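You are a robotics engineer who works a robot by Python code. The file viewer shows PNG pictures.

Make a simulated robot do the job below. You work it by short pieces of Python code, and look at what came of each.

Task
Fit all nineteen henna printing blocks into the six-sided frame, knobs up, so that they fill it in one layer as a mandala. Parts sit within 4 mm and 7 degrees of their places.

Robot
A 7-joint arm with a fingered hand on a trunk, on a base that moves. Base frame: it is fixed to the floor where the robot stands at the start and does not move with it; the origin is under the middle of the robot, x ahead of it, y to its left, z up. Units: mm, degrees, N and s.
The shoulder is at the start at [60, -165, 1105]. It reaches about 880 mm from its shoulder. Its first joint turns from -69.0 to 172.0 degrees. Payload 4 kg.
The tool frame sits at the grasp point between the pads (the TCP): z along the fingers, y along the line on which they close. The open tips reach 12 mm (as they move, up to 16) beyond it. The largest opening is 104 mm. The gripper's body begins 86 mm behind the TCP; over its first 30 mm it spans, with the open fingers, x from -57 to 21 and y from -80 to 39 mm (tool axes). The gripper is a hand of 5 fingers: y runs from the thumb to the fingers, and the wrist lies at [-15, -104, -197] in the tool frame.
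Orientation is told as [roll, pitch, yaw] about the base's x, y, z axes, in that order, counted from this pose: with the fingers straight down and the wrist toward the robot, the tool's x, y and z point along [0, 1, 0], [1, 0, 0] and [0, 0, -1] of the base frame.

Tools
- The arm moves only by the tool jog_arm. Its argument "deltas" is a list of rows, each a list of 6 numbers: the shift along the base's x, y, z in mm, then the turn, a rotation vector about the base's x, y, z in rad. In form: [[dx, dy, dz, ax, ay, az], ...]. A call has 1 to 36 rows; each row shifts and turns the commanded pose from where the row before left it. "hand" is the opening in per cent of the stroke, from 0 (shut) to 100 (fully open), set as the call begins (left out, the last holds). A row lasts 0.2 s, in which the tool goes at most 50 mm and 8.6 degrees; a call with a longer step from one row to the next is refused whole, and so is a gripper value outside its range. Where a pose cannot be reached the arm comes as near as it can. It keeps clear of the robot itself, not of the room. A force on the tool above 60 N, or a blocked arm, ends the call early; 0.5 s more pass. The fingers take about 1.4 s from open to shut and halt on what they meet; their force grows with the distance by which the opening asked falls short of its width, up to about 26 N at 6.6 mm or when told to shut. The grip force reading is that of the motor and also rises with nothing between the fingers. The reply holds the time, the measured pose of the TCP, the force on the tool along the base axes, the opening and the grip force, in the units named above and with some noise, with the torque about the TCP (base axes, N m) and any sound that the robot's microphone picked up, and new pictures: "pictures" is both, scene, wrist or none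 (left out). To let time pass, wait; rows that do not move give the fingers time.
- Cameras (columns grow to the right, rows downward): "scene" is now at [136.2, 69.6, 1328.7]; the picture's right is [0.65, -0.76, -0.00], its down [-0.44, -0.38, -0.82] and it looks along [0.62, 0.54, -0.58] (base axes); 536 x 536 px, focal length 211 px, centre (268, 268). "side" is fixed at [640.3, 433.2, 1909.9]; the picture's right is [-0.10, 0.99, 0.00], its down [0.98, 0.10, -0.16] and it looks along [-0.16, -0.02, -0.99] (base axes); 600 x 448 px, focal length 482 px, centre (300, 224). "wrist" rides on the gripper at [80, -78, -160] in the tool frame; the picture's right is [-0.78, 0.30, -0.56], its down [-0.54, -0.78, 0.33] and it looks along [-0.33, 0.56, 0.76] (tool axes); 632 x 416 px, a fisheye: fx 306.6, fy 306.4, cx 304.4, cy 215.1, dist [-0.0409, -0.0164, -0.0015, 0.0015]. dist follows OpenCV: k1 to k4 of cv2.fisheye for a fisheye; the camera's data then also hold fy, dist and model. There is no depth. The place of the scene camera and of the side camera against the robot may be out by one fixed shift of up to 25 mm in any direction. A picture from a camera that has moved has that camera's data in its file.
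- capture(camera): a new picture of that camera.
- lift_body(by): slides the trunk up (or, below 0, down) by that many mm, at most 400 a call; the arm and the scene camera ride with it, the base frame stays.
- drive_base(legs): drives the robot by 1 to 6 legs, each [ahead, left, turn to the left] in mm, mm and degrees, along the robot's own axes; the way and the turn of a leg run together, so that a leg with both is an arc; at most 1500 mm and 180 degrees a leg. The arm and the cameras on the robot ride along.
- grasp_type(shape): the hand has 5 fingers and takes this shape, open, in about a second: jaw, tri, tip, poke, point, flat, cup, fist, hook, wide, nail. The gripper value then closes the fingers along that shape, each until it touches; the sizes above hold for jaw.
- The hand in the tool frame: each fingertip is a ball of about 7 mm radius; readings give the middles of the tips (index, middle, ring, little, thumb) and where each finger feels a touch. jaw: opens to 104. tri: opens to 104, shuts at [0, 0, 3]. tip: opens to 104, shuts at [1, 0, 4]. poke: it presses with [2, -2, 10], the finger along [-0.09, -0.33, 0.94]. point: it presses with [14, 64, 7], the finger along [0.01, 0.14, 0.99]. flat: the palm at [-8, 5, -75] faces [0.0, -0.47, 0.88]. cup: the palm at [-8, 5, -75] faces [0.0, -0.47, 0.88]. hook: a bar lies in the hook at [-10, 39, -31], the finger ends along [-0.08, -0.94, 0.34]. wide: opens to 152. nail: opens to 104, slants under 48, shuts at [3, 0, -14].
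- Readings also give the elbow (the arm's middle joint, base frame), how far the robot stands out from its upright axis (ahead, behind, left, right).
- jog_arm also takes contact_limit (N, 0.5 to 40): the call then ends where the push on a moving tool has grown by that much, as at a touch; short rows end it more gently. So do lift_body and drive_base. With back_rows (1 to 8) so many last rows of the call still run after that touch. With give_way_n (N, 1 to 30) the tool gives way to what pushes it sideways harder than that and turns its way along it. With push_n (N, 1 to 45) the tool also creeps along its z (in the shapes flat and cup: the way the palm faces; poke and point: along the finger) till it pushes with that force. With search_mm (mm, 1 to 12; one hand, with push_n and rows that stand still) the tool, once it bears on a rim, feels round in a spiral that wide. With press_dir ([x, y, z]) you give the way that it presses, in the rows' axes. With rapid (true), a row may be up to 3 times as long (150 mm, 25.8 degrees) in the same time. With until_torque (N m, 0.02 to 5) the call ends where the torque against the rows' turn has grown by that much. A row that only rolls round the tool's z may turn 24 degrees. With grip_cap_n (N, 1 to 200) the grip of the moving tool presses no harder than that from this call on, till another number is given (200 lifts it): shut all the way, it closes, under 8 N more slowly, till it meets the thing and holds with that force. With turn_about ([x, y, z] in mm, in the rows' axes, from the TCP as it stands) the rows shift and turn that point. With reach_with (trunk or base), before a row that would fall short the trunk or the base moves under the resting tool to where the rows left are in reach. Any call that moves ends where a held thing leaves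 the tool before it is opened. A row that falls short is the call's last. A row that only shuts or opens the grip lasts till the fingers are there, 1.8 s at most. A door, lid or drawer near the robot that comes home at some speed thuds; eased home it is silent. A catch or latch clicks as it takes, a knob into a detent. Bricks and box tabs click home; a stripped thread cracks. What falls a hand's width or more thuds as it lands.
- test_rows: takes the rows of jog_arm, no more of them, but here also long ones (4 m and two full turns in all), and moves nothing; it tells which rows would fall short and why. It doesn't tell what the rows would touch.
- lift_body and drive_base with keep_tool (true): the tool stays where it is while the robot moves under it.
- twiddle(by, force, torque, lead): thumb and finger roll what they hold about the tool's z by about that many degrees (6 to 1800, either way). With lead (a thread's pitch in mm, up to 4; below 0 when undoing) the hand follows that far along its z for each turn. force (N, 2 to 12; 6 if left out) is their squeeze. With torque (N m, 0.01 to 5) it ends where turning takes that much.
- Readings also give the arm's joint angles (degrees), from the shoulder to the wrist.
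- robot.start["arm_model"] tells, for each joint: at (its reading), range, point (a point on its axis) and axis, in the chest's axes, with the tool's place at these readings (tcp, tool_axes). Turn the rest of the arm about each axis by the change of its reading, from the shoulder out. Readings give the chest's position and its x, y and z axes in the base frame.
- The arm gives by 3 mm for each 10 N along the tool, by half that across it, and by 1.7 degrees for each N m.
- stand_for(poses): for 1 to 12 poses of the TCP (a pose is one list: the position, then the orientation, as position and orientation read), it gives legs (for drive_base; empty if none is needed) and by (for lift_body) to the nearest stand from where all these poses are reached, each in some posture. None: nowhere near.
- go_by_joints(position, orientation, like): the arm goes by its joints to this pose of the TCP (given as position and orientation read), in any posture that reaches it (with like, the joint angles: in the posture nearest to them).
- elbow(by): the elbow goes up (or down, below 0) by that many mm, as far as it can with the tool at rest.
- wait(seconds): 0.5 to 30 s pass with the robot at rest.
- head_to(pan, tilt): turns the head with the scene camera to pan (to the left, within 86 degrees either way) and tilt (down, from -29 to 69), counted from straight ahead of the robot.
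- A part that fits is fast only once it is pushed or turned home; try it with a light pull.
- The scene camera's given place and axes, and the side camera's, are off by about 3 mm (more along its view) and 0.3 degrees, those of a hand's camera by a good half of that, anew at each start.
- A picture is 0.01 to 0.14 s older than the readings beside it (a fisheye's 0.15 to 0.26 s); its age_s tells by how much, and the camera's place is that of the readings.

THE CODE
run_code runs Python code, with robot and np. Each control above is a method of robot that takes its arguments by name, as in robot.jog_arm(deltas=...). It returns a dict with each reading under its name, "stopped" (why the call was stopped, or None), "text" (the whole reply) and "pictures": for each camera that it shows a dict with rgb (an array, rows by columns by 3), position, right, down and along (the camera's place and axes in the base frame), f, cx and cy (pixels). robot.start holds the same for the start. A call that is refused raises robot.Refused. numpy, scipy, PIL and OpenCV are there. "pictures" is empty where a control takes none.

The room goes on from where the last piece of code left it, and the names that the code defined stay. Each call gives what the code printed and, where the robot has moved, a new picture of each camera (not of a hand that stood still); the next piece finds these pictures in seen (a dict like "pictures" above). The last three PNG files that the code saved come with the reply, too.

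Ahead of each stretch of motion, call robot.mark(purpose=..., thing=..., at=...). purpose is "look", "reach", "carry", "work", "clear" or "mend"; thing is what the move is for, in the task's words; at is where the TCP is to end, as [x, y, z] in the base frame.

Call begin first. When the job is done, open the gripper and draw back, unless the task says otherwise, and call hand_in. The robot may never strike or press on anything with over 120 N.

Request:
begin()

```text
The code runs in /workdir/runs/start0.
time: 0.0
position: [625.7, 29.0, 1110.3]
orientation: [0.0, 0.2, -0.1]
ft_force: [-0.2, -0.1, -0.4]
ft_torque: [-0.02, 0.0, -0.01]
finger_gap: 103.4
gripper_force: 0.1
shape: jaw
fingertips: [[5.9, 58.2, 3.1], [-10.7, 58.8, 4.0], [-28.1, 59.0, -0.2], [-43.6, 56.5, -18.2], [-0.7, -58.9, 2.6]]
joint angles: [80.8, 0.6, -33.9, 79.8, 25.7, -115.6, 37.3]
elbow: [400.2, -157.1, 1068.5]
trunk travel left (down, up): [-600.0, 310.0]
robot x, y, heading: [-1.1, -3.6, 0.1]
stands out: [702.0, 240.0, 240.0, 240.0]
chest position: [3.7, -1.2, 1104.6]
chest axes: [[1.0, 0.0, -0.0033], [0.0, 1.0, 0.001], [0.0033, -0.001, 1.0]]
head pan, tilt: [40.9, 35.3]
at 0 s; pictures: scene, wrist, side
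```

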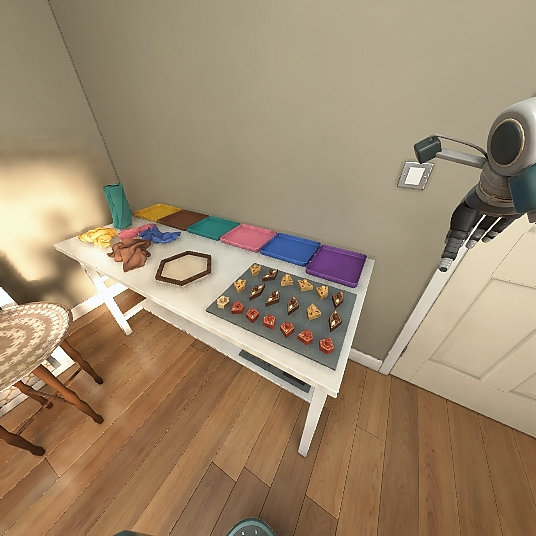

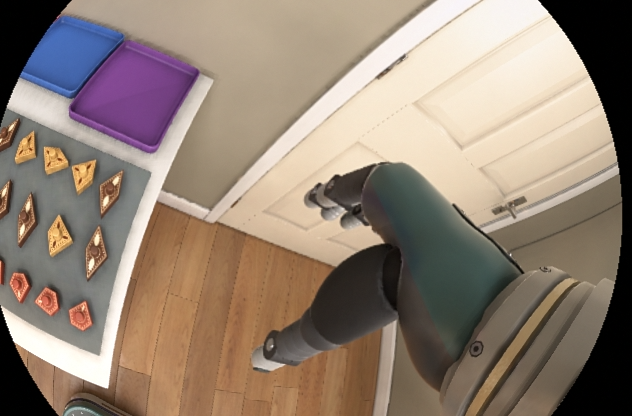

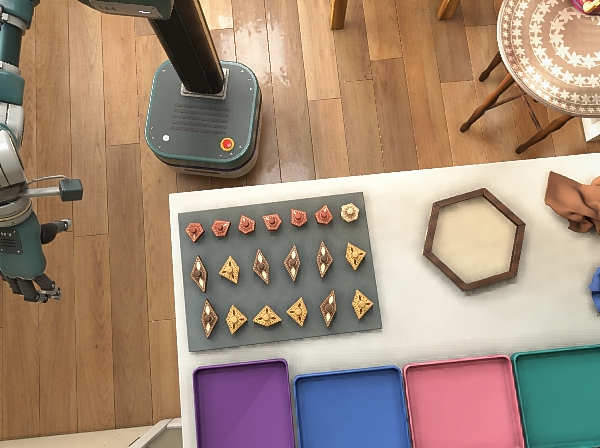

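```python
from PIL import Image
import cv2, json
print(robot.start.keys())
print(robot.start['arm_model'])
for k,p in robot.start['pictures'].items():
    print(k,{a:b for a,b in p.items() if a!='rgb'})
side=robot.capture(camera='side')
print(side.keys())
print(side['text'])
def up(img,box,s,name):
    x0,y0,x1,y1=box
    c=cv2.resize(img[y0:y1,x0:x1],None,fx=s,fy=s,interpolation=cv2.INTER_CUBIC)
    Image.fromarray(c).save(name)
S=side['pictures']['side']
up(S['rgb'],(170,185,390,360),5,'a.png')
up(S['rgb'],(410,175,540,305),7,'b.png')
up(robot.start['pictures']['wrist']['rgb'],(0,100,170,350),4,'c.png')
```

```text
dict_keys(['stopped', 'text', 'time', 'position', 'orientation', 'ft_force', 'ft_torque', 'finger_gap', 'gripper_force', 'shape', 'fingertips', 'joint angles', 'elbow', 'trunk travel left (down, up)', 'robot x, y, heading', 'stands out', 'chest position', 'chest axes', 'head pan, tilt', 'pictures', 'arm_model'])
{'at': [80.75, 0.65, -33.91, 79.84, 25.68, -115.58, 37.34], 'range': [[-66.0, 170.0], [-23.0, 147.0], [-147.0, 147.0], [2.0, 144.0], [-164.0, 164.0], [-115.0, 115.0], [-172.0, 172.0]], 'point': [[56.4, -93.9, 0.2], [56.4, -163.9, 0.3], [157.1, -165.1, -15.8], [394.9, -156.7, -36.9], [445.5, -102.8, 36.7], [512.7, 16.5, 205.9], [546.0, 16.4, 162.1]], 'axis': [[0.0, -1.0, 0.001], [-0.1575, -0.0009, -0.9875], [0.9875, -0.0115, -0.1575], [0.0786, -0.8293, 0.5532], [0.309, 0.5479, 0.7774], [0.4816, -0.795, 0.3689], [0.6063, -0.0017, -0.7952]], 'slides': [False, False, False, False, False, False, False], 'tcp': [618.3, 31.1, 9.2], 'tool_axes': [[0.0009, 1.0, -0.0014], [1.0, -0.0009, 0.0056], [0.0056, -0.0014, -1.0]]}
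scene {'position': array([ 136.2,   69.6, 1328.7]), 'right': array([ 0.6547, -0.7559, -0.0029]), 'down': array([-0.4391, -0.3773, -0.8154]), 'along': array([ 0.6152,  0.5351, -0.5789]), 'f': 211.3, 'cx': 268.0, 'cy': 268.0, 'age_s': 0.022}
wrist {'position': array([ 548.2,  108.6, 1270.4]), 'right': array([ 0.2959, -0.7774,  0.555 ]), 'down': array([-0.7782, -0.5331, -0.3318]), 'along': array([ 0.5538, -0.3338, -0.7628]), 'f': 306.6, 'cx': 304.4, 'cy': 215.1, 'fy': 306.4, 'dist': array([-0.0409, -0.0164, -0.0015,  0.0015]), 'model': 'fisheye', 'age_s': 0.187}
side {'position': array([ 640.3,  433.2, 1909.9]), 'right': array([-0.1032,  0.9947,  0.    ]), 'down': array([ 0.982 ,  0.1019, -0.1591]), 'along': array([-0.1582, -0.0164, -0.9873]), 'f': 482.0, 'cx': 300.0, 'cy': 224.0, 'age_s': 0.049}
dict_keys(['stopped', 'text', 'taken', 'pictures'])
taken
at 0 s; pictures: a.png, b.png, c.png
```

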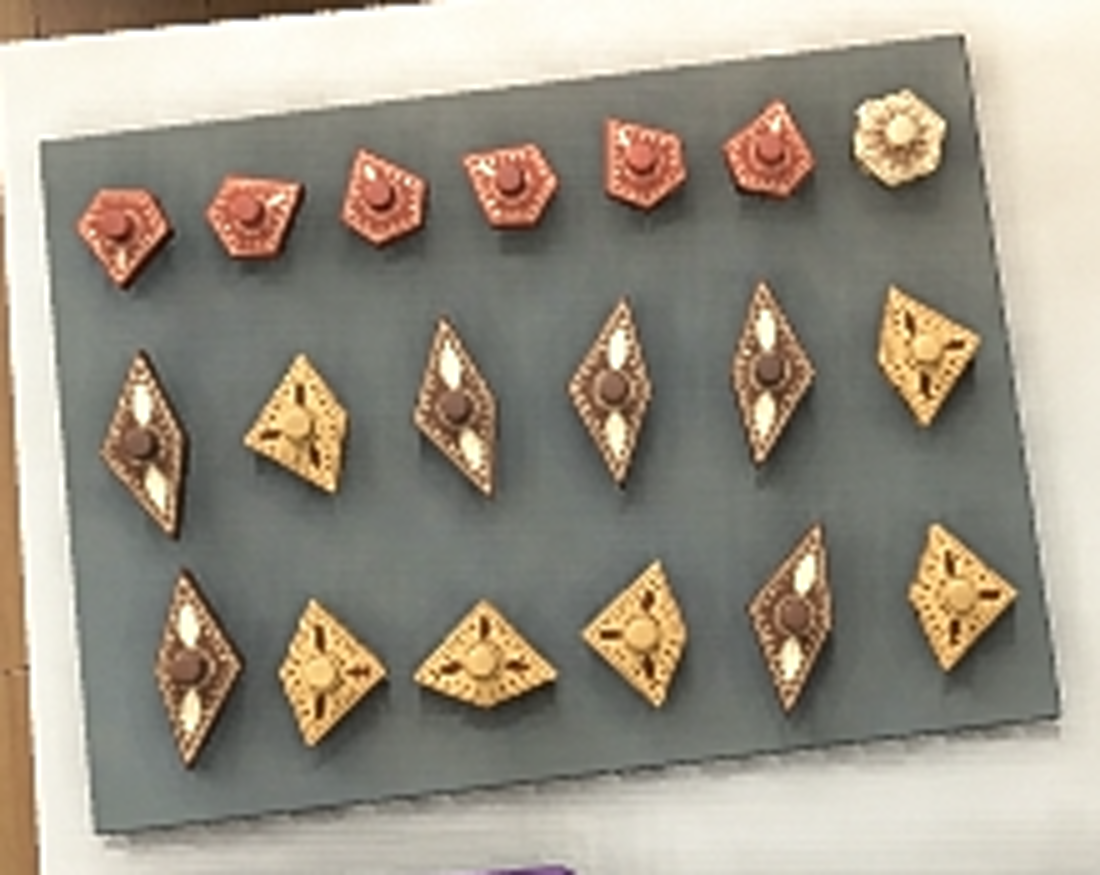

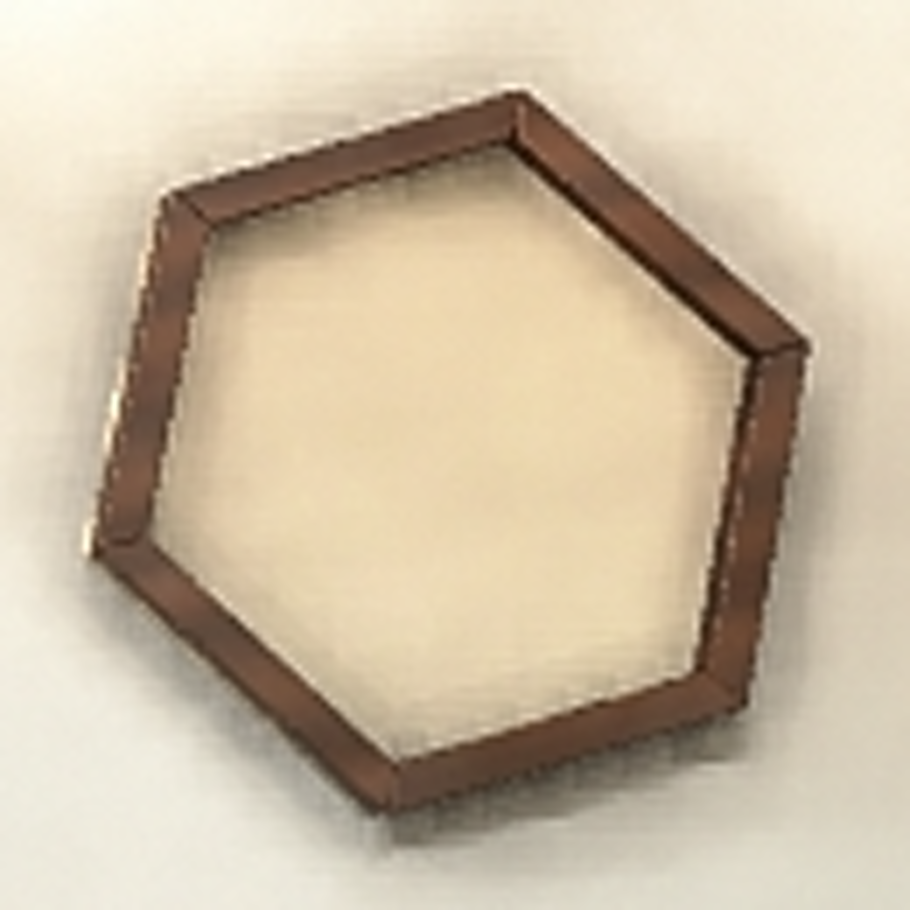

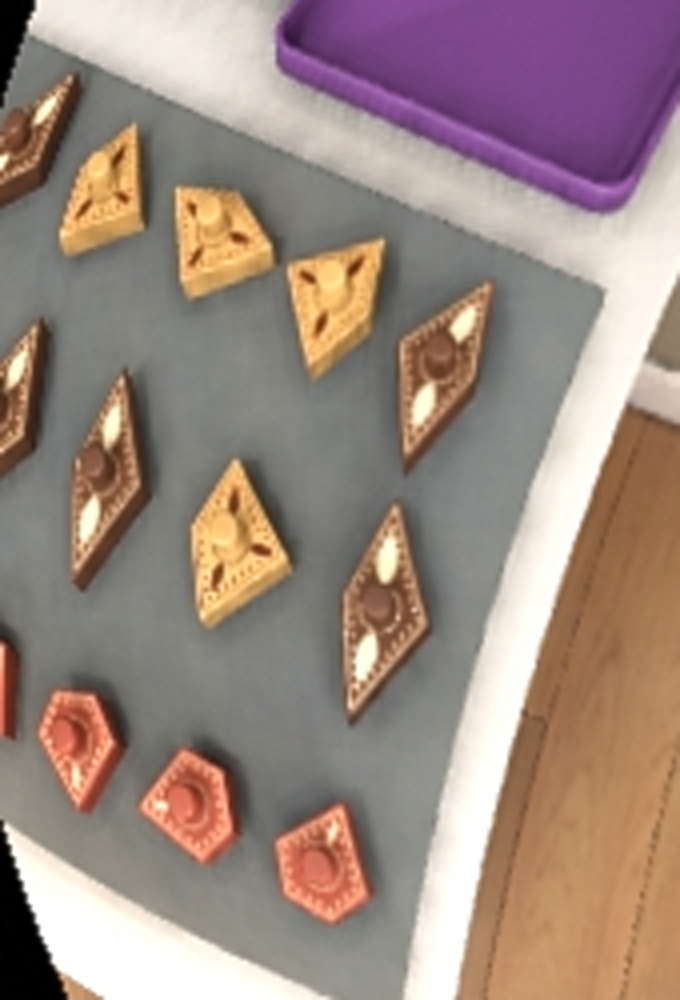

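```python
def ray(p,uv):
    uv=np.atleast_2d(np.array(uv,float))
    if p.get('model')=='fisheye':
        K=np.array([[p['f'],0,p['cx']],[0,p['fy'],p['cy']],[0,0,1.]])
        xd=(uv[:,0]-p['cx'])/p['f']; yd=(uv[:,1]-p['cy'])/p['fy']
        td=np.hypot(xd,yd); th=td.copy(); k=p['dist']
        for i in range(20):
            f=th*(1+k[0]*th**2+k[1]*th**4+k[2]*th**6+k[3]*th**8)-td
            df=1+3*k[0]*th**2+5*k[1]*th**4+7*k[2]*th**6+9*k[3]*th**8
            th=th-f/df
        s=np.sin(th)/np.maximum(td,1e-9)
        d=np.stack([xd*s,yd*s,np.cos(th)],1)
    else:
        d=np.stack([(uv[:,0]-p['cx'])/p['f'],(uv[:,1]-p['cy'])/p['f'],np.ones(len(uv))],1)
    R=np.stack([p['right'],p['down'],p['along']],0)
    d=d@R
    return d/np.linalg.norm(d,axis=1)[:,None]
def proj(p,X):
    X=np.atleast_2d(np.array(X,float))
    R=np.stack([p['right'],p['down'],p['along']],0)
    c=(X-p['position'])@R.T
    if p.get('model')=='fisheye':
        r=np.hypot(c[:,0],c[:,1]); th=np.arctan2(r,c[:,2]); k=p['dist']
        td=th*(1+k[0]*th**2+k[1]*th**4+k[2]*th**6+k[3]*th**8)
        s=td/np.maximum(r,1e-9)
        return np.stack([p['cx']+p['f']*c[:,0]*s,p['cy']+p['fy']*c[:,1]*s],1)
    return np.stack([p['cx']+p['f']*c[:,0]/c[:,2],p['cy']+p['f']*c[:,1]/c[:,2]],1)
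def onz(p,uv,z):
    d=ray(p,uv); t=(z-p['position'][2])/d[:,2]
    return p['position']+d*t[:,None]
def tri(obs):
    A=np.zeros((3,3));b=np.zeros(3)
    for p,uv in obs:
        d=ray(p,uv)[0]; M=np.eye(3)-np.outer(d,d); A+=M; b+=M@p['position']
    X=np.linalg.solve(A,b)
    return X,[np.round(proj(p,X)[0]-uv,1) for p,uv in obs]
def avg(cam,n=8):
    ps=[robot.capture(camera=cam)['pictures'][cam] for i in range(n)]
    p=dict(ps[0]); p['rgb']=np.mean([q['rgb'].astype(float) for q in ps],0).round().astype(np.uint8)
    for k in ['position','right','down','along']: p[k]=np.mean([q[k] for q in ps],0)
    print(cam,np.std([q['rgb'].astype(float) for q in ps],0).mean(), np.std([q['position'] for q in ps],0))
    return p
S0=avg('side');C0=avg('scene');W0=avg('wrist')
up(C0['rgb'],(145,225,385,385),5,'a.png')
up(S0['rgb'],(170,185,390,360),5,'b.png')
def u(box,s,x,y): return np.array([box[0]+(x+.5)/s-.5,box[1]+(y+.5)/s-.5])
bs=(170,185);bw=(0,100)
print(tri([(S0,u(bs,5,95,833)),(W0,u(bw,4,603,293))]))
print(tri([(S0,u(bs,5,117,225)),(W0,u(bw,4,315,863))]))
print(tri([(S0,u(bs,5,185,665)),(W0,u(bw,4,438,352))]))
print(tri([(S0,u(bs,5,482,660)),(W0,u(bw,4,209,210))]))
print(tri([(S0,u(bs,5,185,568)),(W0,u(bw,4,403,463))]))
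```

```text
side 0.6866030841224696 [1.13686838e-13 5.68434189e-14 2.27373675e-13]
scene 0.6887834124401633 [2.84217094e-14 1.42108547e-14 0.00000000e+00]
wrist 4.948557507546307 [1.13686838e-13 1.42108547e-14 2.27373675e-13]
(array([776.80514906, 195.08945197, 803.91515611]), [array([-1.2,  1. ]), array([-1.8,  0.5])])
(array([512.02212895, 174.15830464, 828.30825006]), [array([-0.9,  3.1]), array([-2.5,  3.8])])
(array([699.56783231, 230.73571865, 835.64917416]), [array([-1.4,  1.7]), array([-2.6,  1.2])])
(array([686.01403836, 359.54889384, 830.90563301]), [array([-1.5,  2.5]), array([-2.9,  1.9])])
(array([659.53349927, 221.44078347, 818.51567685]), [array([-1.7,  2.2]), array([-3.2,  1.9])])
at 0 s; pictures: a.png, b.png
```

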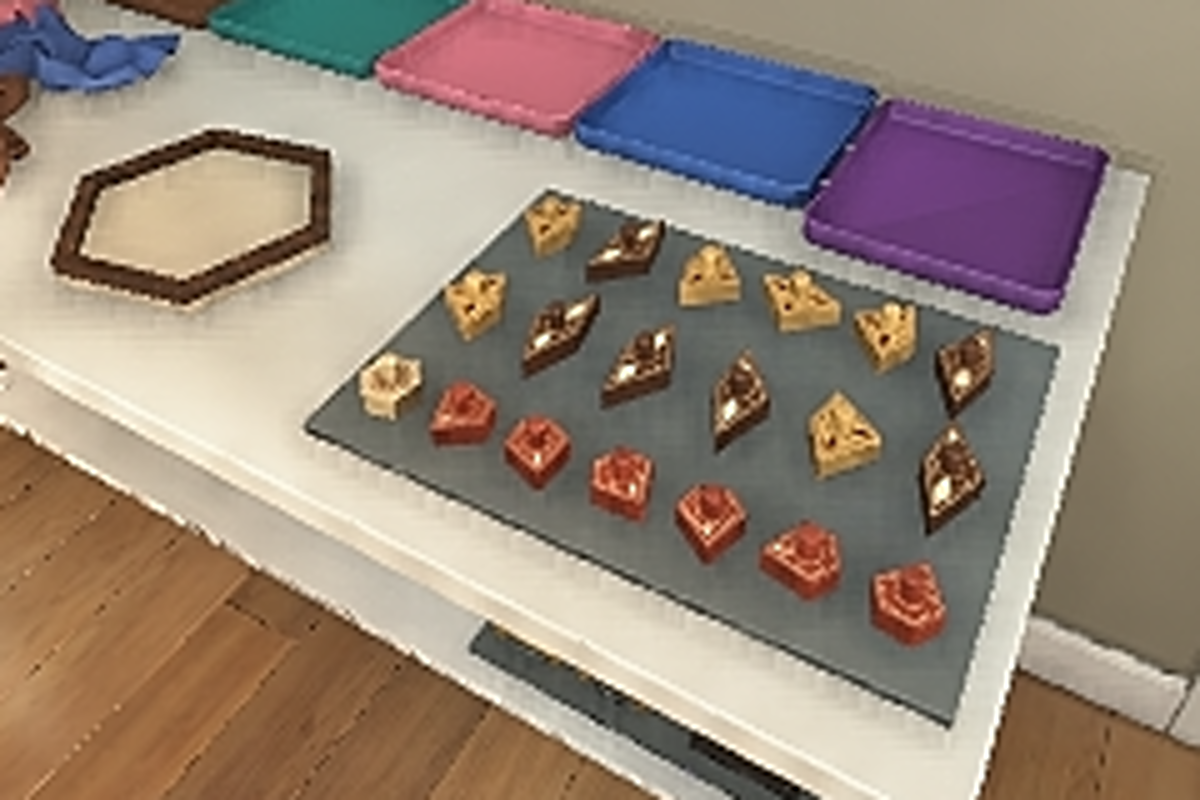

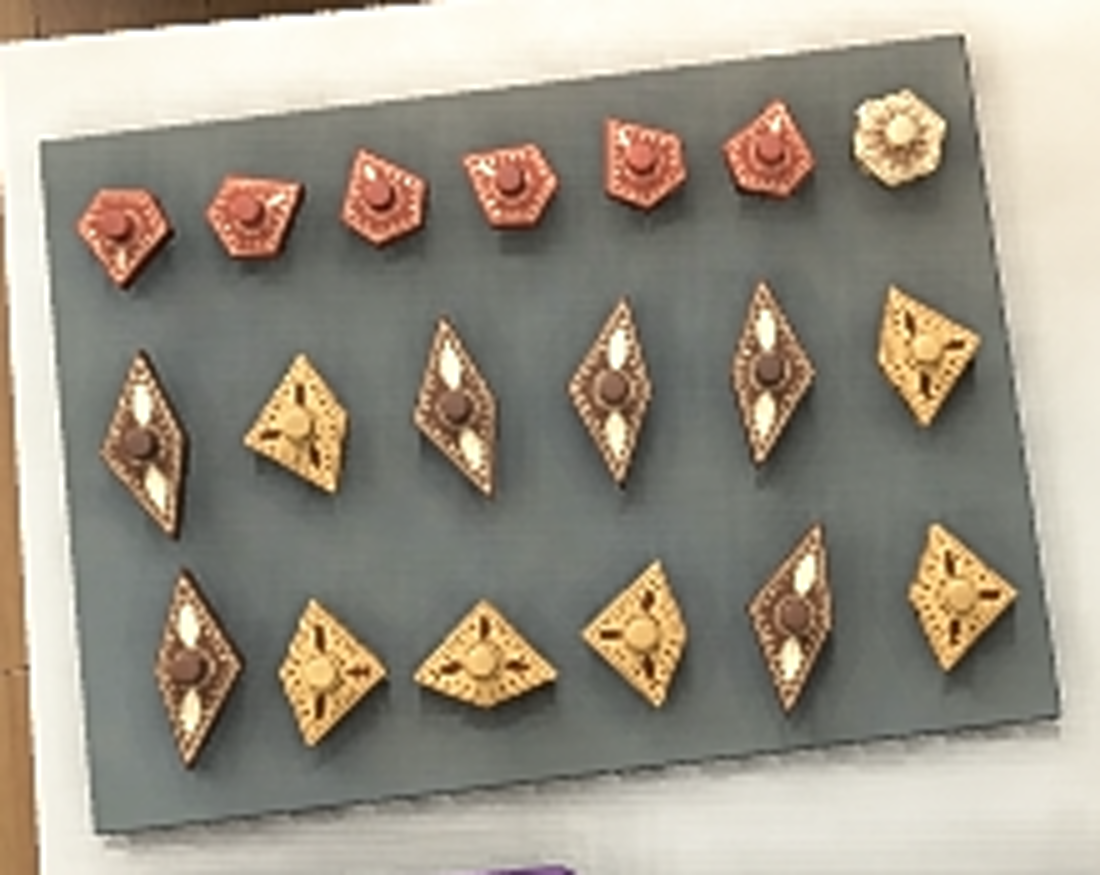

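```python
np.set_printoptions(precision=1,suppress=True,linewidth=160)
V={
'P1':[(123,287),(170,231),(151,187),(104,188),(78,229)],
'P2':[(303,181),(228,176),(206,216),(229,256),(276,255)],
'P3':[(361,148),(342,218),(378,245),(421,226),(425,182)],
'P4':[(461,154),(486,222),(533,223),(557,182),(534,143)],
'P5':[(606,117),(606,188),(646,208),(683,182),(678,133)],
'P6':[(778,97),(724,149),(739,189),(786,196),(815,156)],
'H':[(909,88),(864,100),(853,146),(887,184),(932,171),(946,122)],
'R1':[(141,349),(100,452),(173,536),(184,437)],
'R2':[(443,315),(414,414),(489,496),(496,399)],
'R3':[(625,294),(568,389),(621,485),(651,393)],
'R4':[(762,279),(729,372),(757,464),(814,372)],
'R5':[(183,567),(155,668),(188,767),(240,664)],
'R6':[(820,520),(747,606),(787,712),(831,620)],
'K1':[(244,441),(334,492),(347,416),(301,353)],
'K2':[(979,342),(891,284),(878,358),(924,428)],
'K3':[(386,673),(312,598),(279,672),(310,746)],
'K4':[(484,598),(413,678),(488,707),(558,678)],
'K5':[(582,634),(660,708),(686,633),(659,560)],
'K6':[(1017,593),(935,522),(908,596),(946,672)],
}
ZT=820
for k,v in V.items():
    X=onz(S0,[u(bs,5,*q) for q in v],ZT)[:,:2]
    e=np.linalg.norm(np.roll(X,-1,0)-X,axis=1)
    print(k,X.mean(0),e,np.linalg.norm(X[0]-X[2]),np.linalg.norm(X[1]-X[3]))
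bf=(410,175)
Fi=[(516,135),(756,357),(703,670),(398,762),(147,541),(207,225)]
Fo=[(521,90),(809,345),(747,703),(385,808),(93,553),(166,193)]
for F in (Fi,Fo):
    X=onz(S0,[u(bf,7,*q) for q in F],815)[:,:2]; c=X.mean(0)
    print(c,np.linalg.norm(X-c,axis=1),np.degrees(np.arctan2(*(X-c).T[::-1])))
bc=(145,225)
for a,b in [((95,833),(1058,347)),((40,142),(950,722)),((963,35),(306,428)),((1058,715),(548,190))]:
    print(tri([(S0,u(bs,5,*a)),(C0,u(bc,5,*b))]))
```

```text
P1 [503.1 176.8] [33.  22.4 21.5 22.  34.3] 47.495008269689436 36.75054670709654
P2 [493.8 232.4] [34.5 20.9 21.5 21.4 36.1] 46.90236446744402 37.0536886743915
P3 [481.4 294. ] [33.5 20.8 21.4 20.5 33.6] 45.827869827318224 36.38229236450698
P4 [466.5 351.7] [33.7 21.5 21.9 21.1 33.9] 46.23894600112691 37.2914582945415
P5 [451.5 409.8] [33.1 20.6 20.8 23.  34. ] 46.25146131151616 35.40870363339789
P6 [441.8 466.4] [34.9 19.8 21.8 23.  32.3] 46.701110387958444 35.769896308383665
H [425.3 524.9] [21.6 22.2 23.4 21.6 23.9 23.2] 37.76724120977199 40.51439886036518
R1 [600.8 201.4] [49.5 50.6 44.3 44.9] 85.72213465467487 38.22311200111474
R2 [569.6 338.9] [46.6 50.3 43.6 45.3] 84.54312031613654 37.569927720064676
R3 [555.2 408.1] [50.3 49.4 43.5 46.6] 86.39896115079836 37.58206948850049
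R4 [539.9 474.5] [45.1 43.3 49.  48.4] 83.9174210771886 38.48610916268847
R5 [696.7 233.4] [45.7 45.8 49.6 50.2] 87.36672337311184 37.74050820926342
R6 [646.3 498.5] [50.3 49.4 44.8 44.4] 85.71750678357037 37.88382955048783
K1 [585.5 270.8] [47.  34.5 35.7 46.8] 47.54739826952489 64.67259180649025
K2 [524.4 542.4] [47.6 34.4 37.6 46.6] 46.50223746286266 66.86587817324761
K3 [693.3 291.3] [47.  35.3 35.2 45.8] 47.51495629262489 64.50868614275758
K4 [682.8 363.4] [46.9 35.7 33.4 48.3] 47.68329915427262 64.35131555752042
K5 [661.7 433.1] [47.4 34.7 34.3 47.3] 46.29041367331295 64.82643374847822
K6 [631.  566.6] [47.8 35.1 37.1 47.4] 48.682506119931936 66.11907926775172
[456.5 815.8] [107.4 105.  105.7 105.5 106.6 106.9] [ 171.7  112.2   52.1   -7.3  -67.  -127.6]
[456.4 815.5] [122.8 123.4 123.1 121.  124.4 123.5] [ 172.1  111.6   53.    -7.8  -67.6 -127.1]
(array([773. , 200.2, 810.3]), [array([ 0.7, -0.2]), array([0.5, 0. ])])
(array([466.4, 130.7, 806.9]), [array([ 0.8, -0.2]), array([0.8, 0.1])])
(array([372.2, 551.7, 805.7]), [array([-0.2,  0.2]), array([-0.2, -0. ])])
(array([677.9, 619.9, 811.3]), [array([ 0.3, -0.2]), array([0.2, 0. ])])
at 0 s; pictures: none, as the robot has not moved
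```

```python
from scipy.spatial.transform import Rotation as Rot
from scipy.optimize import least_squares, linear_sum_assignment
print('table edge',onz(S0,[(168,193),(400,170),(600,150)],803))
print('round table',onz(S0,[(497,30),(510,70),(545,103),(600,118)],600),onz(S0,[(497,30),(510,70),(545,103)],750))
print('legs',onz(S0,[(462,130),(518,152),(482,80),(338,28),(445,18)],0))
print('round table scene',tri([(S0,(462,130)),(C0,(42,452))]),tri([(S0,(518,152)),(C0,(101,420))]))
B0={}
for k,v in V.items():
    X=onz(S0,[u(bs,5,*q) for q in v],825)[:,:2]
    if k[0]=='P': d=X[0]-X[1:].mean(0)
    elif k[0]=='K': d=X[0]-X[2]; a=X[1]-X[3]; n=np.array([a[1],-a[0]]); d=n*np.sign(n@d)
    elif k[0]=='R':
        e=np.linalg.norm(np.roll(X,-1,0)-X,axis=1); o=1 if e[0]+e[1]>e[2]+e[3] else 3
        d=X[o]-X[4-o]; a=X[0]-X[2]; n=np.array([a[1],-a[0]]); d=n*np.sign(n@d)
    else:
        z=((X-X.mean(0))@[1,1j]); d0=np.angle((z**6).sum())/6+np.pi/6; d=np.array([np.cos(d0),np.sin(d0)])
    B0[k]=np.r_[X.mean(0),np.degrees(np.arctan2(d[1],d[0]))]; print(k,B0[k])
AM=robot.start['arm_model']
q0=np.array(AM['at']);PT=np.array(AM['point']);AX=np.array(AM['axis']);AX/=np.linalg.norm(AX,axis=1)[:,None];RG=np.array(AM['range'])
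T0=np.array(AM['tcp']);R0m=np.array(AM['tool_axes']).T
def fk(q,full=False):
    R=np.eye(3);t=np.zeros(3);pts=[];axs=[]
    for i in range(7):
        pts.append(R@PT[i]+t);axs.append(R@AX[i])
        Ri=Rot.from_rotvec(AX[i]*np.radians(q[i]-q0[i])).as_matrix()
        t=t+R@(PT[i]-Ri@PT[i]);R=R@Ri
    if full: return R@T0+t,R@R0m,np.array(pts),np.array(axs)
    return R@T0+t,R@R0m
RD=np.array([[0,1,0],[1,0,0],[0,0,-1.]]).T
def Rtool(o): return Rot.from_euler('xyz',o,degrees=True).as_matrix()@RD
print(fk(q0,True)[2])
```

```text
table edge [[ 421.5   98.6  803. ]
 [ 309.6  637.1  803. ]
 [ 211.3 1108.1  803. ]]
round table [[-204.8  928.5  600. ]
 [ -82.7  970.9  600. ]
 [   8.2 1074.2  600. ]
 [  37.3 1231.4  600. ]] [[-108.   871.8  750. ]
 [   0.1  909.3  750. ]
 [  80.6 1000.8  750. ]]
legs [[-127.4 1028.5    0. ]
 [ -56.6 1262.3    0. ]
 [-356.6 1101.3   -0. ]
 [-530.7  475.8   -0. ]
 [-624.8  930.3    0. ]]
round table scene (array([-214. , 1029.4,   62.4]), [array([  6.4, -25.7]), array([ 31.1, -15.1])]) (array([-240.2, 1492.3, -566.7]), [array([-3.1,  3.9]), array([-4. ,  0.5])])
P1 [503.7 178.    5.9]
P2 [494.5 233.3 129.9]
P3 [ 482.1  294.6 -149.8]
P4 [ 467.3  352.  -114.3]
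P5 [ 452.4  409.9 -136.6]
P6 [442.7 466.2 176.6]
H [426.3 524.5  20.7]
R1 [601.  202.5 -72.5]
R2 [569.9 339.3 -69.1]
R3 [555.6 408.3 -85.2]
R4 [540.4 474.3  94. ]
R5 [696.4 234.4  99.1]
R6 [646.3 498.2 -94.5]
K1 [585.8 271.6 -69.5]
K2 [524.9 541.9 107.9]
K3 [693.  292.   96.4]
K4 [ 682.6  363.7 -174.1]
K5 [661.6 433.1 -83.7]
K6 [631.1 566.   99.1]
[[  56.4  -93.9    0.2]
 [  56.4 -163.9    0.3]
 [ 157.1 -165.1  -15.8]
 [ 394.9 -156.7  -36.9]
 [ 445.5 -102.8   36.7]
 [ 512.7   16.5  205.9]
 [ 546.    16.4  162.1]]
at 0 s; pictures: none, as the robot has not moved
```

```python
def ik(pc,Rc,qi,it=60,wn=0.15):
    q=np.array(qi,float); mid=RG.mean(1); hw=(RG[:,1]-RG[:,0])/2
    for i in range(it):
        t,R,pts,axs=fk(q,True)
        e=np.r_[(pc-t)/300,Rot.from_matrix(Rc@R.T).as_rotvec()]
        J=np.vstack([np.cross(axs,t-pts).T/300,axs.T])
        Jp=J.T@np.linalg.inv(J@J.T+1e-3*np.eye(6))
        g=-((q-mid)/hw)**5
        dq=Jp@e+wn*(np.eye(7)-np.linalg.pinv(J)@J)@g
        n=np.abs(dq).max()
        if n>0.3:dq*=0.3/n
        q=np.clip(q+np.degrees(dq),RG[:,0],RG[:,1])
    t,R=fk(q)
    return q,np.linalg.norm(pc-t)+300*np.linalg.norm(Rot.from_matrix(Rc@R.T).as_rotvec()),np.minimum(q-RG[:,0],RG[:,1]-q).min()
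nn=np.array([0.979,0.2037]);tt=np.array([-0.2037,0.979]);HD=11.75
def test_stand(n,t,zc,pts,yaws):
    b=n*nn+t*tt; Rb=Rot.from_euler('z',HD,degrees=True).as_matrix()
    print('stand',b,zc,yaws)
    for nm,p in pts.items():
        out=[]
        for y in yaws:
            pc=Rb.T@(np.array(p)-np.r_[b,zc]); Rc=Rb.T@Rtool([0,0,y])
            q,e,m=ik(pc,Rc,[40,30,-30,80,20,-60,30],40)
            out.append('%4d'%m if e<2 else '   x')
        print('  ',nm.ljust(3),''.join(out))
pts={'P1':(504,178,835),'R5':(696,234,835),'K6':(631,566,835),'H':(426,525,835),'F':(456,816,835),'F2':(490,890,835),'F3':(375,830,835)}
for t,zc in [(600,1200),(600,1300),(600,1380),(680,1300)]:
    test_stand(140,t,zc,pts,list(range(-60,121,20)))
```

```text
stand [ 14.8 615.9] 1200 [-60, -40, -20, 0, 20, 40, 60, 80, 100, 120]
   P1    30  36  38  38  40  17  43  31  19  11
   R5    31  42  53  61  55  39   x   x   x   x
   K6     9  13  23  35  46  52  53  46  35  25
   H      8  10   8   6   7  11  17  23  30  36
   F      x   1   6  12  22  34  39  44  43  40
   F2     x   1   8  16  23  28  31  32  30  26
   F3     x   x   3  10  15  26  29  33  39  41
stand [ 14.8 615.9] 1300 [-60, -40, -20, 0, 20, 40, 60, 80, 100, 120]
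   P1    40  43  36  34  37  49  47  33  22  15
   R5    45  55  56  50  38   x   x   x   x   x
   K6    19  27  37  49  55  60  60  53  40  25
   H     16  21  21  20  21  24  29  35  42  44
   F      2   8  15  23  30  36  39  41  40  36
   F2     x   1   8  15  21  25  28  29  26  20
   F3     x   3  11  19  27  34  38  40  41  38
stand [ 14.8 615.9] 1380 [-60, -40, -20, 0, 20, 40, 60, 80, 100, 120]
   P1    50  51  48  57  53  52  38  13   x   x
   R5    26  36  36  27   x   x   x   x   x   x
   K6    26  32  39  46  51  54  53  40  12   x
   H     23  31  35  34  35  38  42  48  55  48
   F      3   9  16  22  28  33  36  37  35  30
   F2     x   x   4  12  18  22  24  24  19   x
   F3     1   6  13  20  27  32  36  38  37  34
stand [ -1.5 694.2] 1300 [-60, -40, -20, 0, 20, 40, 60, 80, 100, 120]
   P1    50  46  40  43  53  43  18   x   x   x
   R5    28  35  33  16   x   x   x   x   x   x
   K6    23  31  43  55  62  66  61  48  33   x
   H     17  24  22  22  25  29  35  42  48  40
   F      6  13  21  30  40  41  44  50  50  46
   F2     4  10  17  24  31  36  39  39  37  32
   F3     3   9  18  26  32  31  33  38  44  49
at 0 s; pictures: none, as the robot has not moved
```

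```python
robot.mark(purpose='reach',thing='henna printing blocks',at=[616,800,1300])
r=robot.drive_base(legs=[[74,636,11.75]]);print(r['text'])
r=robot.lift_body(by=190);print(r['text'])
r=robot.head_to(pan=-15,tilt=50)
r=robot.grasp_type(shape='tip');print(r['text'])
```

```text
time: 3.8
position: [616.4, 790.2, 1110.5]
orientation: [0.0, 0.0, 11.6]
ft_force: [-0.3, 0.1, -0.3]
ft_torque: [0.04, 0.04, -0.01]
finger_gap: 103.4
gripper_force: 0.1
shape: jaw
fingertips: [[5.9, 58.2, 3.1], [-10.7, 58.8, 4.0], [-28.1, 59.0, -0.2], [-43.6, 56.5, -18.2], [-0.7, -58.9, 2.6]]
joint angles: [80.8, 0.6, -33.9, 79.8, 25.7, -115.6, 37.4]
elbow: [430.8, 561.4, 1065.6]
trunk travel left (down, up): [-600.0, 310.0]
robot x, y, heading: [9.8, 635.4, 11.7]
stands out: [701.0, 240.0, 240.0, 240.0]
chest position: [12.8, 636.0, 1104.5]
chest axes: [[0.9793, 0.2024, -0.0032], [-0.2024, 0.9793, 0.0016], [0.0035, -0.0009, 1.0]]
head pan, tilt: [40.9, 35.3]
time: 6.8
position: [617.2, 793.3, 1299.2]
orientation: [0.0, 0.0, 11.6]
ft_force: [-0.5, -0.9, 1.2]
ft_torque: [-0.01, -0.01, 0.0]
finger_gap: 103.4
gripper_force: 0.1
shape: jaw
fingertips: [[5.9, 58.2, 3.1], [-10.7, 58.8, 4.0], [-28.1, 59.0, -0.2], [-43.6, 56.5, -18.2], [-0.7, -58.9, 2.6]]
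joint angles: [81.0, 0.5, -33.9, 79.6, 25.8, -115.7, 37.4]
elbow: [429.6, 564.2, 1252.9]
trunk travel left (down, up): [-790.0, 120.0]
robot x, y, heading: [9.8, 635.8, 11.7]
stands out: [702.0, 240.0, 240.0, 240.0]
chest position: [13.9, 636.3, 1292.8]
chest axes: [[0.9792, 0.2027, -0.0034], [-0.2027, 0.9792, 0.001], [0.0035, -0.0003, 1.0]]
head pan, tilt: [40.9, 35.3]
time: 9.3
position: [616.2, 793.1, 1300.9]
orientation: [0.0, 0.0, 11.6]
ft_force: [0.0, 0.0, 0.1]
ft_torque: [0.01, 0.01, 0.03]
finger_gap: 97.8
gripper_force: 0.0
shape: tip
fingertips: [[0.0, 57.9, 1.9], [-8.8, -2.9, -44.9], [-26.2, -6.5, -54.2], [-35.4, -9.0, -55.8], [-0.7, -58.9, 2.6]]
joint angles: [81.1, 0.5, -33.8, 79.6, 25.8, -115.8, 37.4]
elbow: [429.2, 564.3, 1259.7]
trunk travel left (down, up): [-790.0, 120.0]
robot x, y, heading: [9.8, 635.8, 11.7]
stands out: [693.0, 240.0, 240.0, 240.0]
chest position: [13.7, 636.2, 1292.8]
chest axes: [[0.9792, 0.2027, -0.0032], [-0.2027, 0.9792, 0.001], [0.0034, -0.0003, 1.0]]
head pan, tilt: [-15.1, 50.0]
at 10 s; pictures: scene, wrist, side
```

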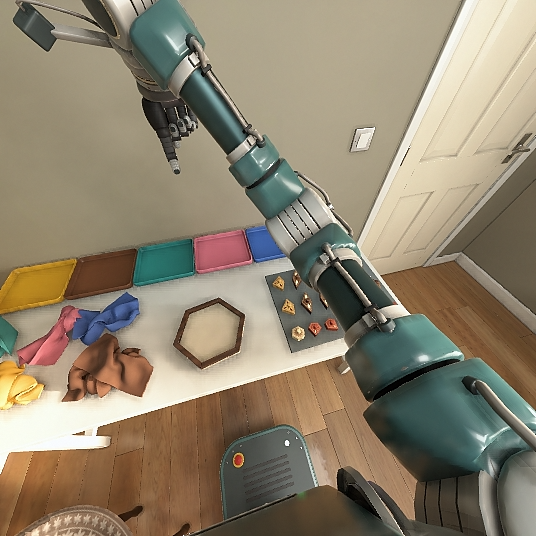

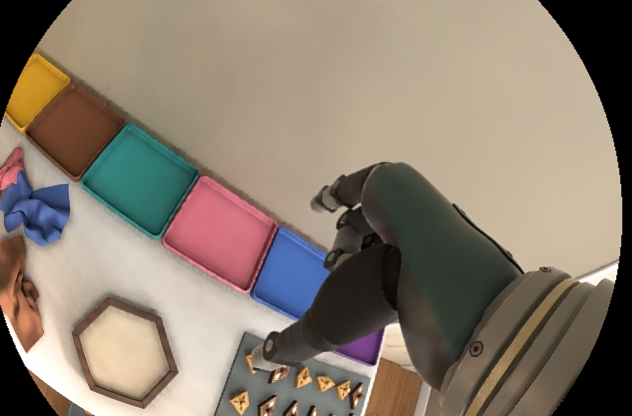

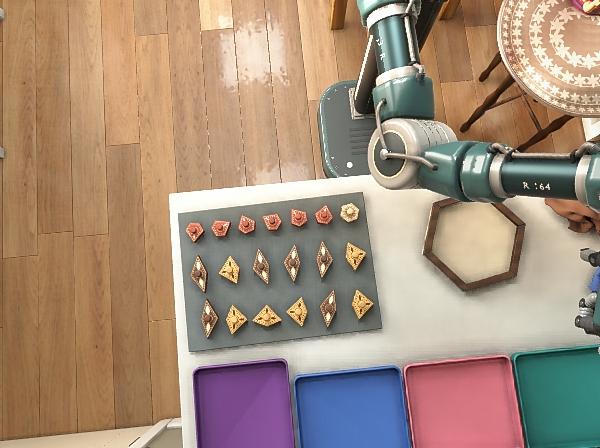

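```python
from scipy.interpolate import CubicSpline
LOG=[]
def Rm(o): return Rot.from_euler('xyz',o,degrees=True)
def note(r,tag=''):
    global cur
    cur=r
    LOG.append((tag,{k:v for k,v in r.items() if k not in('pictures','text')}))
    print(tag,'t',r['time'],'p',r['position'],'o',r['orientation'],'F',r['ft_force'],'gap',r['finger_gap'],'gf',r['gripper_force'],'stop',r['stopped'])
    return r
cur=r
def rows_path(p0,o0,wps,vmax=42,wmax=7.5,nmin=3,blend=30):
    """wps: list of (pos, orientation); rounded corners, eased speed"""
    P=[np.array(p0,float)]+[np.array(w[0],float) for w in wps]
    O=[np.array(o0,float)]+[np.array(w[1],float) for w in wps]
    Q=np.array([np.r_[p,o] for p,o in zip(P,O)])
    pts=[Q[0]]
    for i in range(1,len(Q)-1):
        la=np.linalg.norm((Q[i]-Q[i-1])[:3]);lb=np.linalg.norm((Q[i+1]-Q[i])[:3])
        a=Q[i]+(Q[i-1]-Q[i])*min(0.5,blend/max(la,1e-6)); b=Q[i]+(Q[i+1]-Q[i])*min(0.5,blend/max(lb,1e-6))
        for s in np.linspace(0,1,12): pts.append((1-s)**2*a+2*s*(1-s)*Q[i]+s*s*b)
    pts.append(Q[-1]); pts=np.array(pts); d=np.diff(pts,axis=0)
    c=np.maximum(np.linalg.norm(d[:,:3],axis=1)/vmax,np.linalg.norm(d[:,3:],axis=1)/wmax)+1e-9
    s=np.r_[0,np.cumsum(c)]; L=s[-1]
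    n=max(nmin,int(np.ceil(L))+2)
    w=np.ones(n); 
    if n>=5: w[0]=w[-1]=0.3; w[1]=w[-2]=0.7
    elif n>=3: w[0]=w[-1]=0.5
    while L*w.max()/w.sum()>1.0:
        w=np.insert(w,len(w)//2,1.0)
    ss=np.r_[0,np.cumsum(w)]/w.sum()*L
    X=np.stack([np.interp(ss,s,pts[:,j]) for j in range(6)],1)
    return [list(map(float,np.r_[X[i+1,:3]-X[i,:3],(Rm(X[i+1,3:])*Rm(X[i,3:]).inv()).as_rotvec()])) for i in range(len(X)-1)]
CMD=[np.array(r['position'],float),np.array(r['orientation'],float)]
def move(wps,tag='',hand=None,vmax=42,wmax=7.5,nmin=3,blend=30,extra=0,**kw):
    rows=rows_path(CMD[0],CMD[1],wps,vmax,wmax,nmin,blend)+[[0]*6]*extra
    if hand is not None: kw['hand']=hand
    r=robot.jog_arm(deltas=rows,**kw)
    CMD[0]=np.array(wps[-1][0],float);CMD[1]=np.array(wps[-1][1],float)
    if r['stopped']: 
        CMD[0]=np.array(r['position'],float);CMD[1]=np.array(r['orientation'],float); print(r['text'])
    return note(r,tag)
def shot(cam='wrist',n=8):
    ps=[robot.capture(camera=cam)['pictures'][cam] for i in range(n)]
    p=dict(ps[-1]); p['rgb']=np.mean([q['rgb'].astype(np.float32) for q in ps],0)
    for k in ['position','right','down','along']: p[k]=np.mean([q[k] for q in ps],0)
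    p['tcp']=np.array(cur['position'],float);p['ori']=np.array(cur['orientation'],float);p['cmd']=(CMD[0].copy(),CMD[1].copy());p['q']=cur['joint angles'];p['tips']=cur['fingertips']
    return p
def up(img,box,s,name):
    x0,y0,x1,y1=box
    c=cv2.resize(np.clip(img[y0:y1,x0:x1],0,255).astype(np.uint8),None,fx=s,fy=s,interpolation=cv2.INTER_CUBIC)
    Image.fromarray(c).save(name)
WS={}
WS['a0']=shot()
rows=rows_path(CMD[0],CMD[1],[([520,690,1000],[0,0,30])])
print(robot.test_rows(deltas=rows)['text'])
robot.mark(purpose='reach',thing='middle hexagonal printing block',at=[426,525,845])
r=move([([520,690,1000],[0,0,30])],'way',hand=35);print(r['text'])
WS['a1']=shot()
up(WS['a1']['rgb'],(0,0,632,416),2,'a.png')
```

```text
every row is in reach
fingertips at the last pose, as now bent (base frame): [[569.0, 719.0, 998.0], [520.0, 680.0, 1047.0], [525.0, 664.0, 1055.0], [530.0, 654.0, 1062.0], [466.0, 660.0, 998.0]]
way t 17.4 p [517.8, 689.7, 1000.5] o [0.2, -0.1, 29.8] F [-0.2, 0.3, -0.6] gap 36.2 gf 0.0 stop None
time: 17.4
position: [517.8, 689.7, 1000.5]
orientation: [0.2, -0.1, 29.8]
ft_force: [-0.2, 0.3, -0.6]
ft_torque: [-0.01, 0.0, -0.03]
finger_gap: 36.2
gripper_force: 0.0
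shape: tip
fingertips: [[0.4, 24.8, 4.5], [-8.5, -3.6, -46.4], [-25.0, -6.4, -55.2], [-37.1, -7.6, -61.3], [-0.4, -27.0, 2.8]]
joint angles: [43.9, 38.3, -53.1, 118.9, 34.5, -81.9, 43.2]
elbow: [337.3, 333.8, 1104.9]
joints allow a turn about the tool's z of: [50.0, -210.0]
trunk travel left (down, up): [-790.0, 120.0]
robot x, y, heading: [9.8, 635.8, 11.7]
stands out: [556.0, 240.0, 240.0, 443.0]
chest position: [11.6, 635.5, 1295.4]
chest axes: [[0.9792, 0.2027, -0.0023], [-0.2027, 0.9792, 0.0023], [0.0027, -0.0018, 1.0]]
head pan, tilt: [-15.1, 50.0]
at 17 s; pictures: scene, wrist, side, a.png
```

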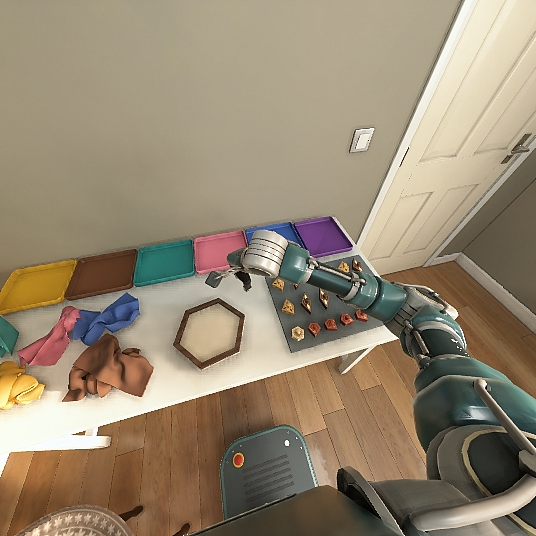

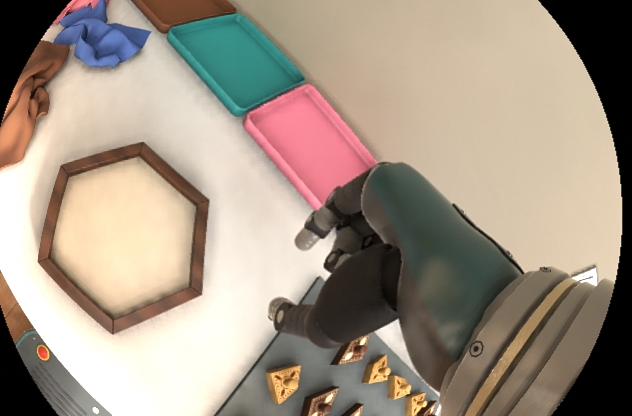

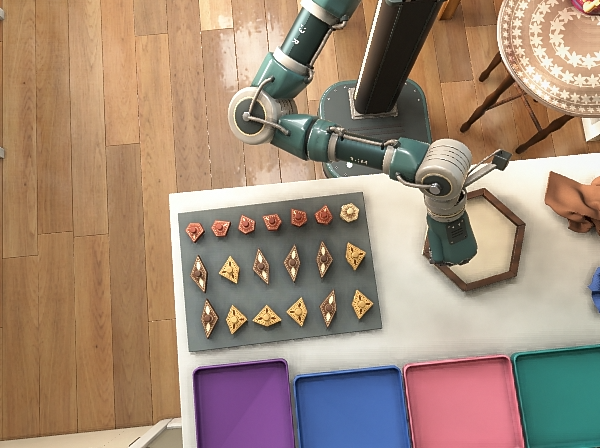

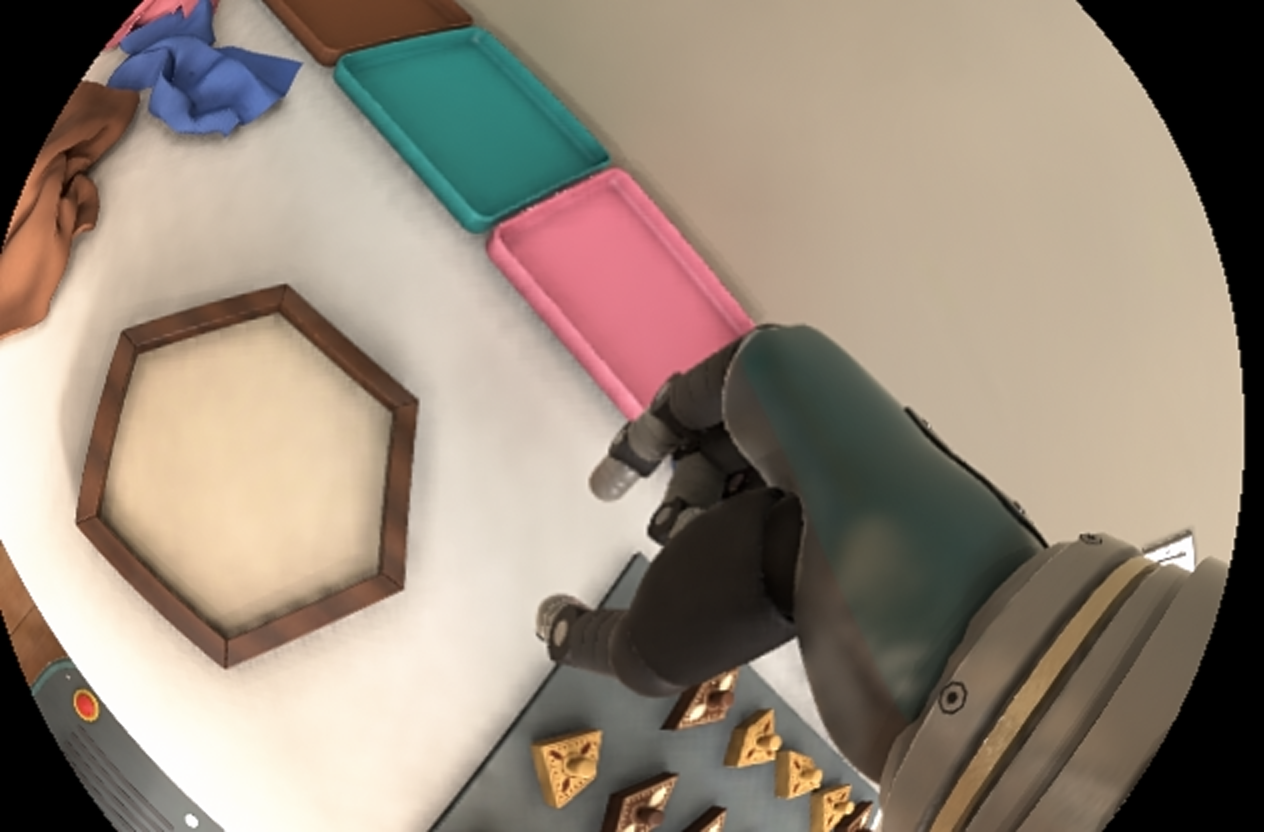

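```python
W=WS['a1']
for a,b in [((521,90),(77,521)),((809,345),(123,331)),((747,703),(286,284)),((385,808),(417,400)),((93,553),(403,588)),((166,193),(226,667))]:
    print(tri([(S0,u(bf,7,*a)),(W,u((0,0),2,*b))]))
r=move([([426,523,885],[0,0,30])],'hoverH')
WS['H0']=shot()
up(WS['H0']['rgb'],(120,120,440,416),4,'a.png')
```

```text
(array([368.9, 789.8, 935.3]), [array([0.6, 0.3]), array([0.1, 1.8])])
(array([417.3, 917.6, 832.4]), [array([-2.1,  0.9]), array([-2.3, -2.7])])
(array([532.7, 904.5, 827.1]), [array([-1.7,  0.2]), array([-1.3, -2.4])])
(array([576.8, 795. , 825.3]), [array([-0.2, -0. ]), array([-0.1, -0.4])])
(array([506. , 700.8, 821.5]), [array([0.8, 0.7]), array([-0.1,  2. ])])
(array([389.2, 715.8, 829.5]), [array([1. , 1.8]), array([-1.3,  3.9])])
hoverH t 19.4 p [424.8, 524.8, 886.1] o [0.2, -0.2, 29.8] F [0.5, -0.1, -0.7] gap 36.2 gf 0.1 stop None
at 19 s; pictures: scene, wrist, side, a.png
```

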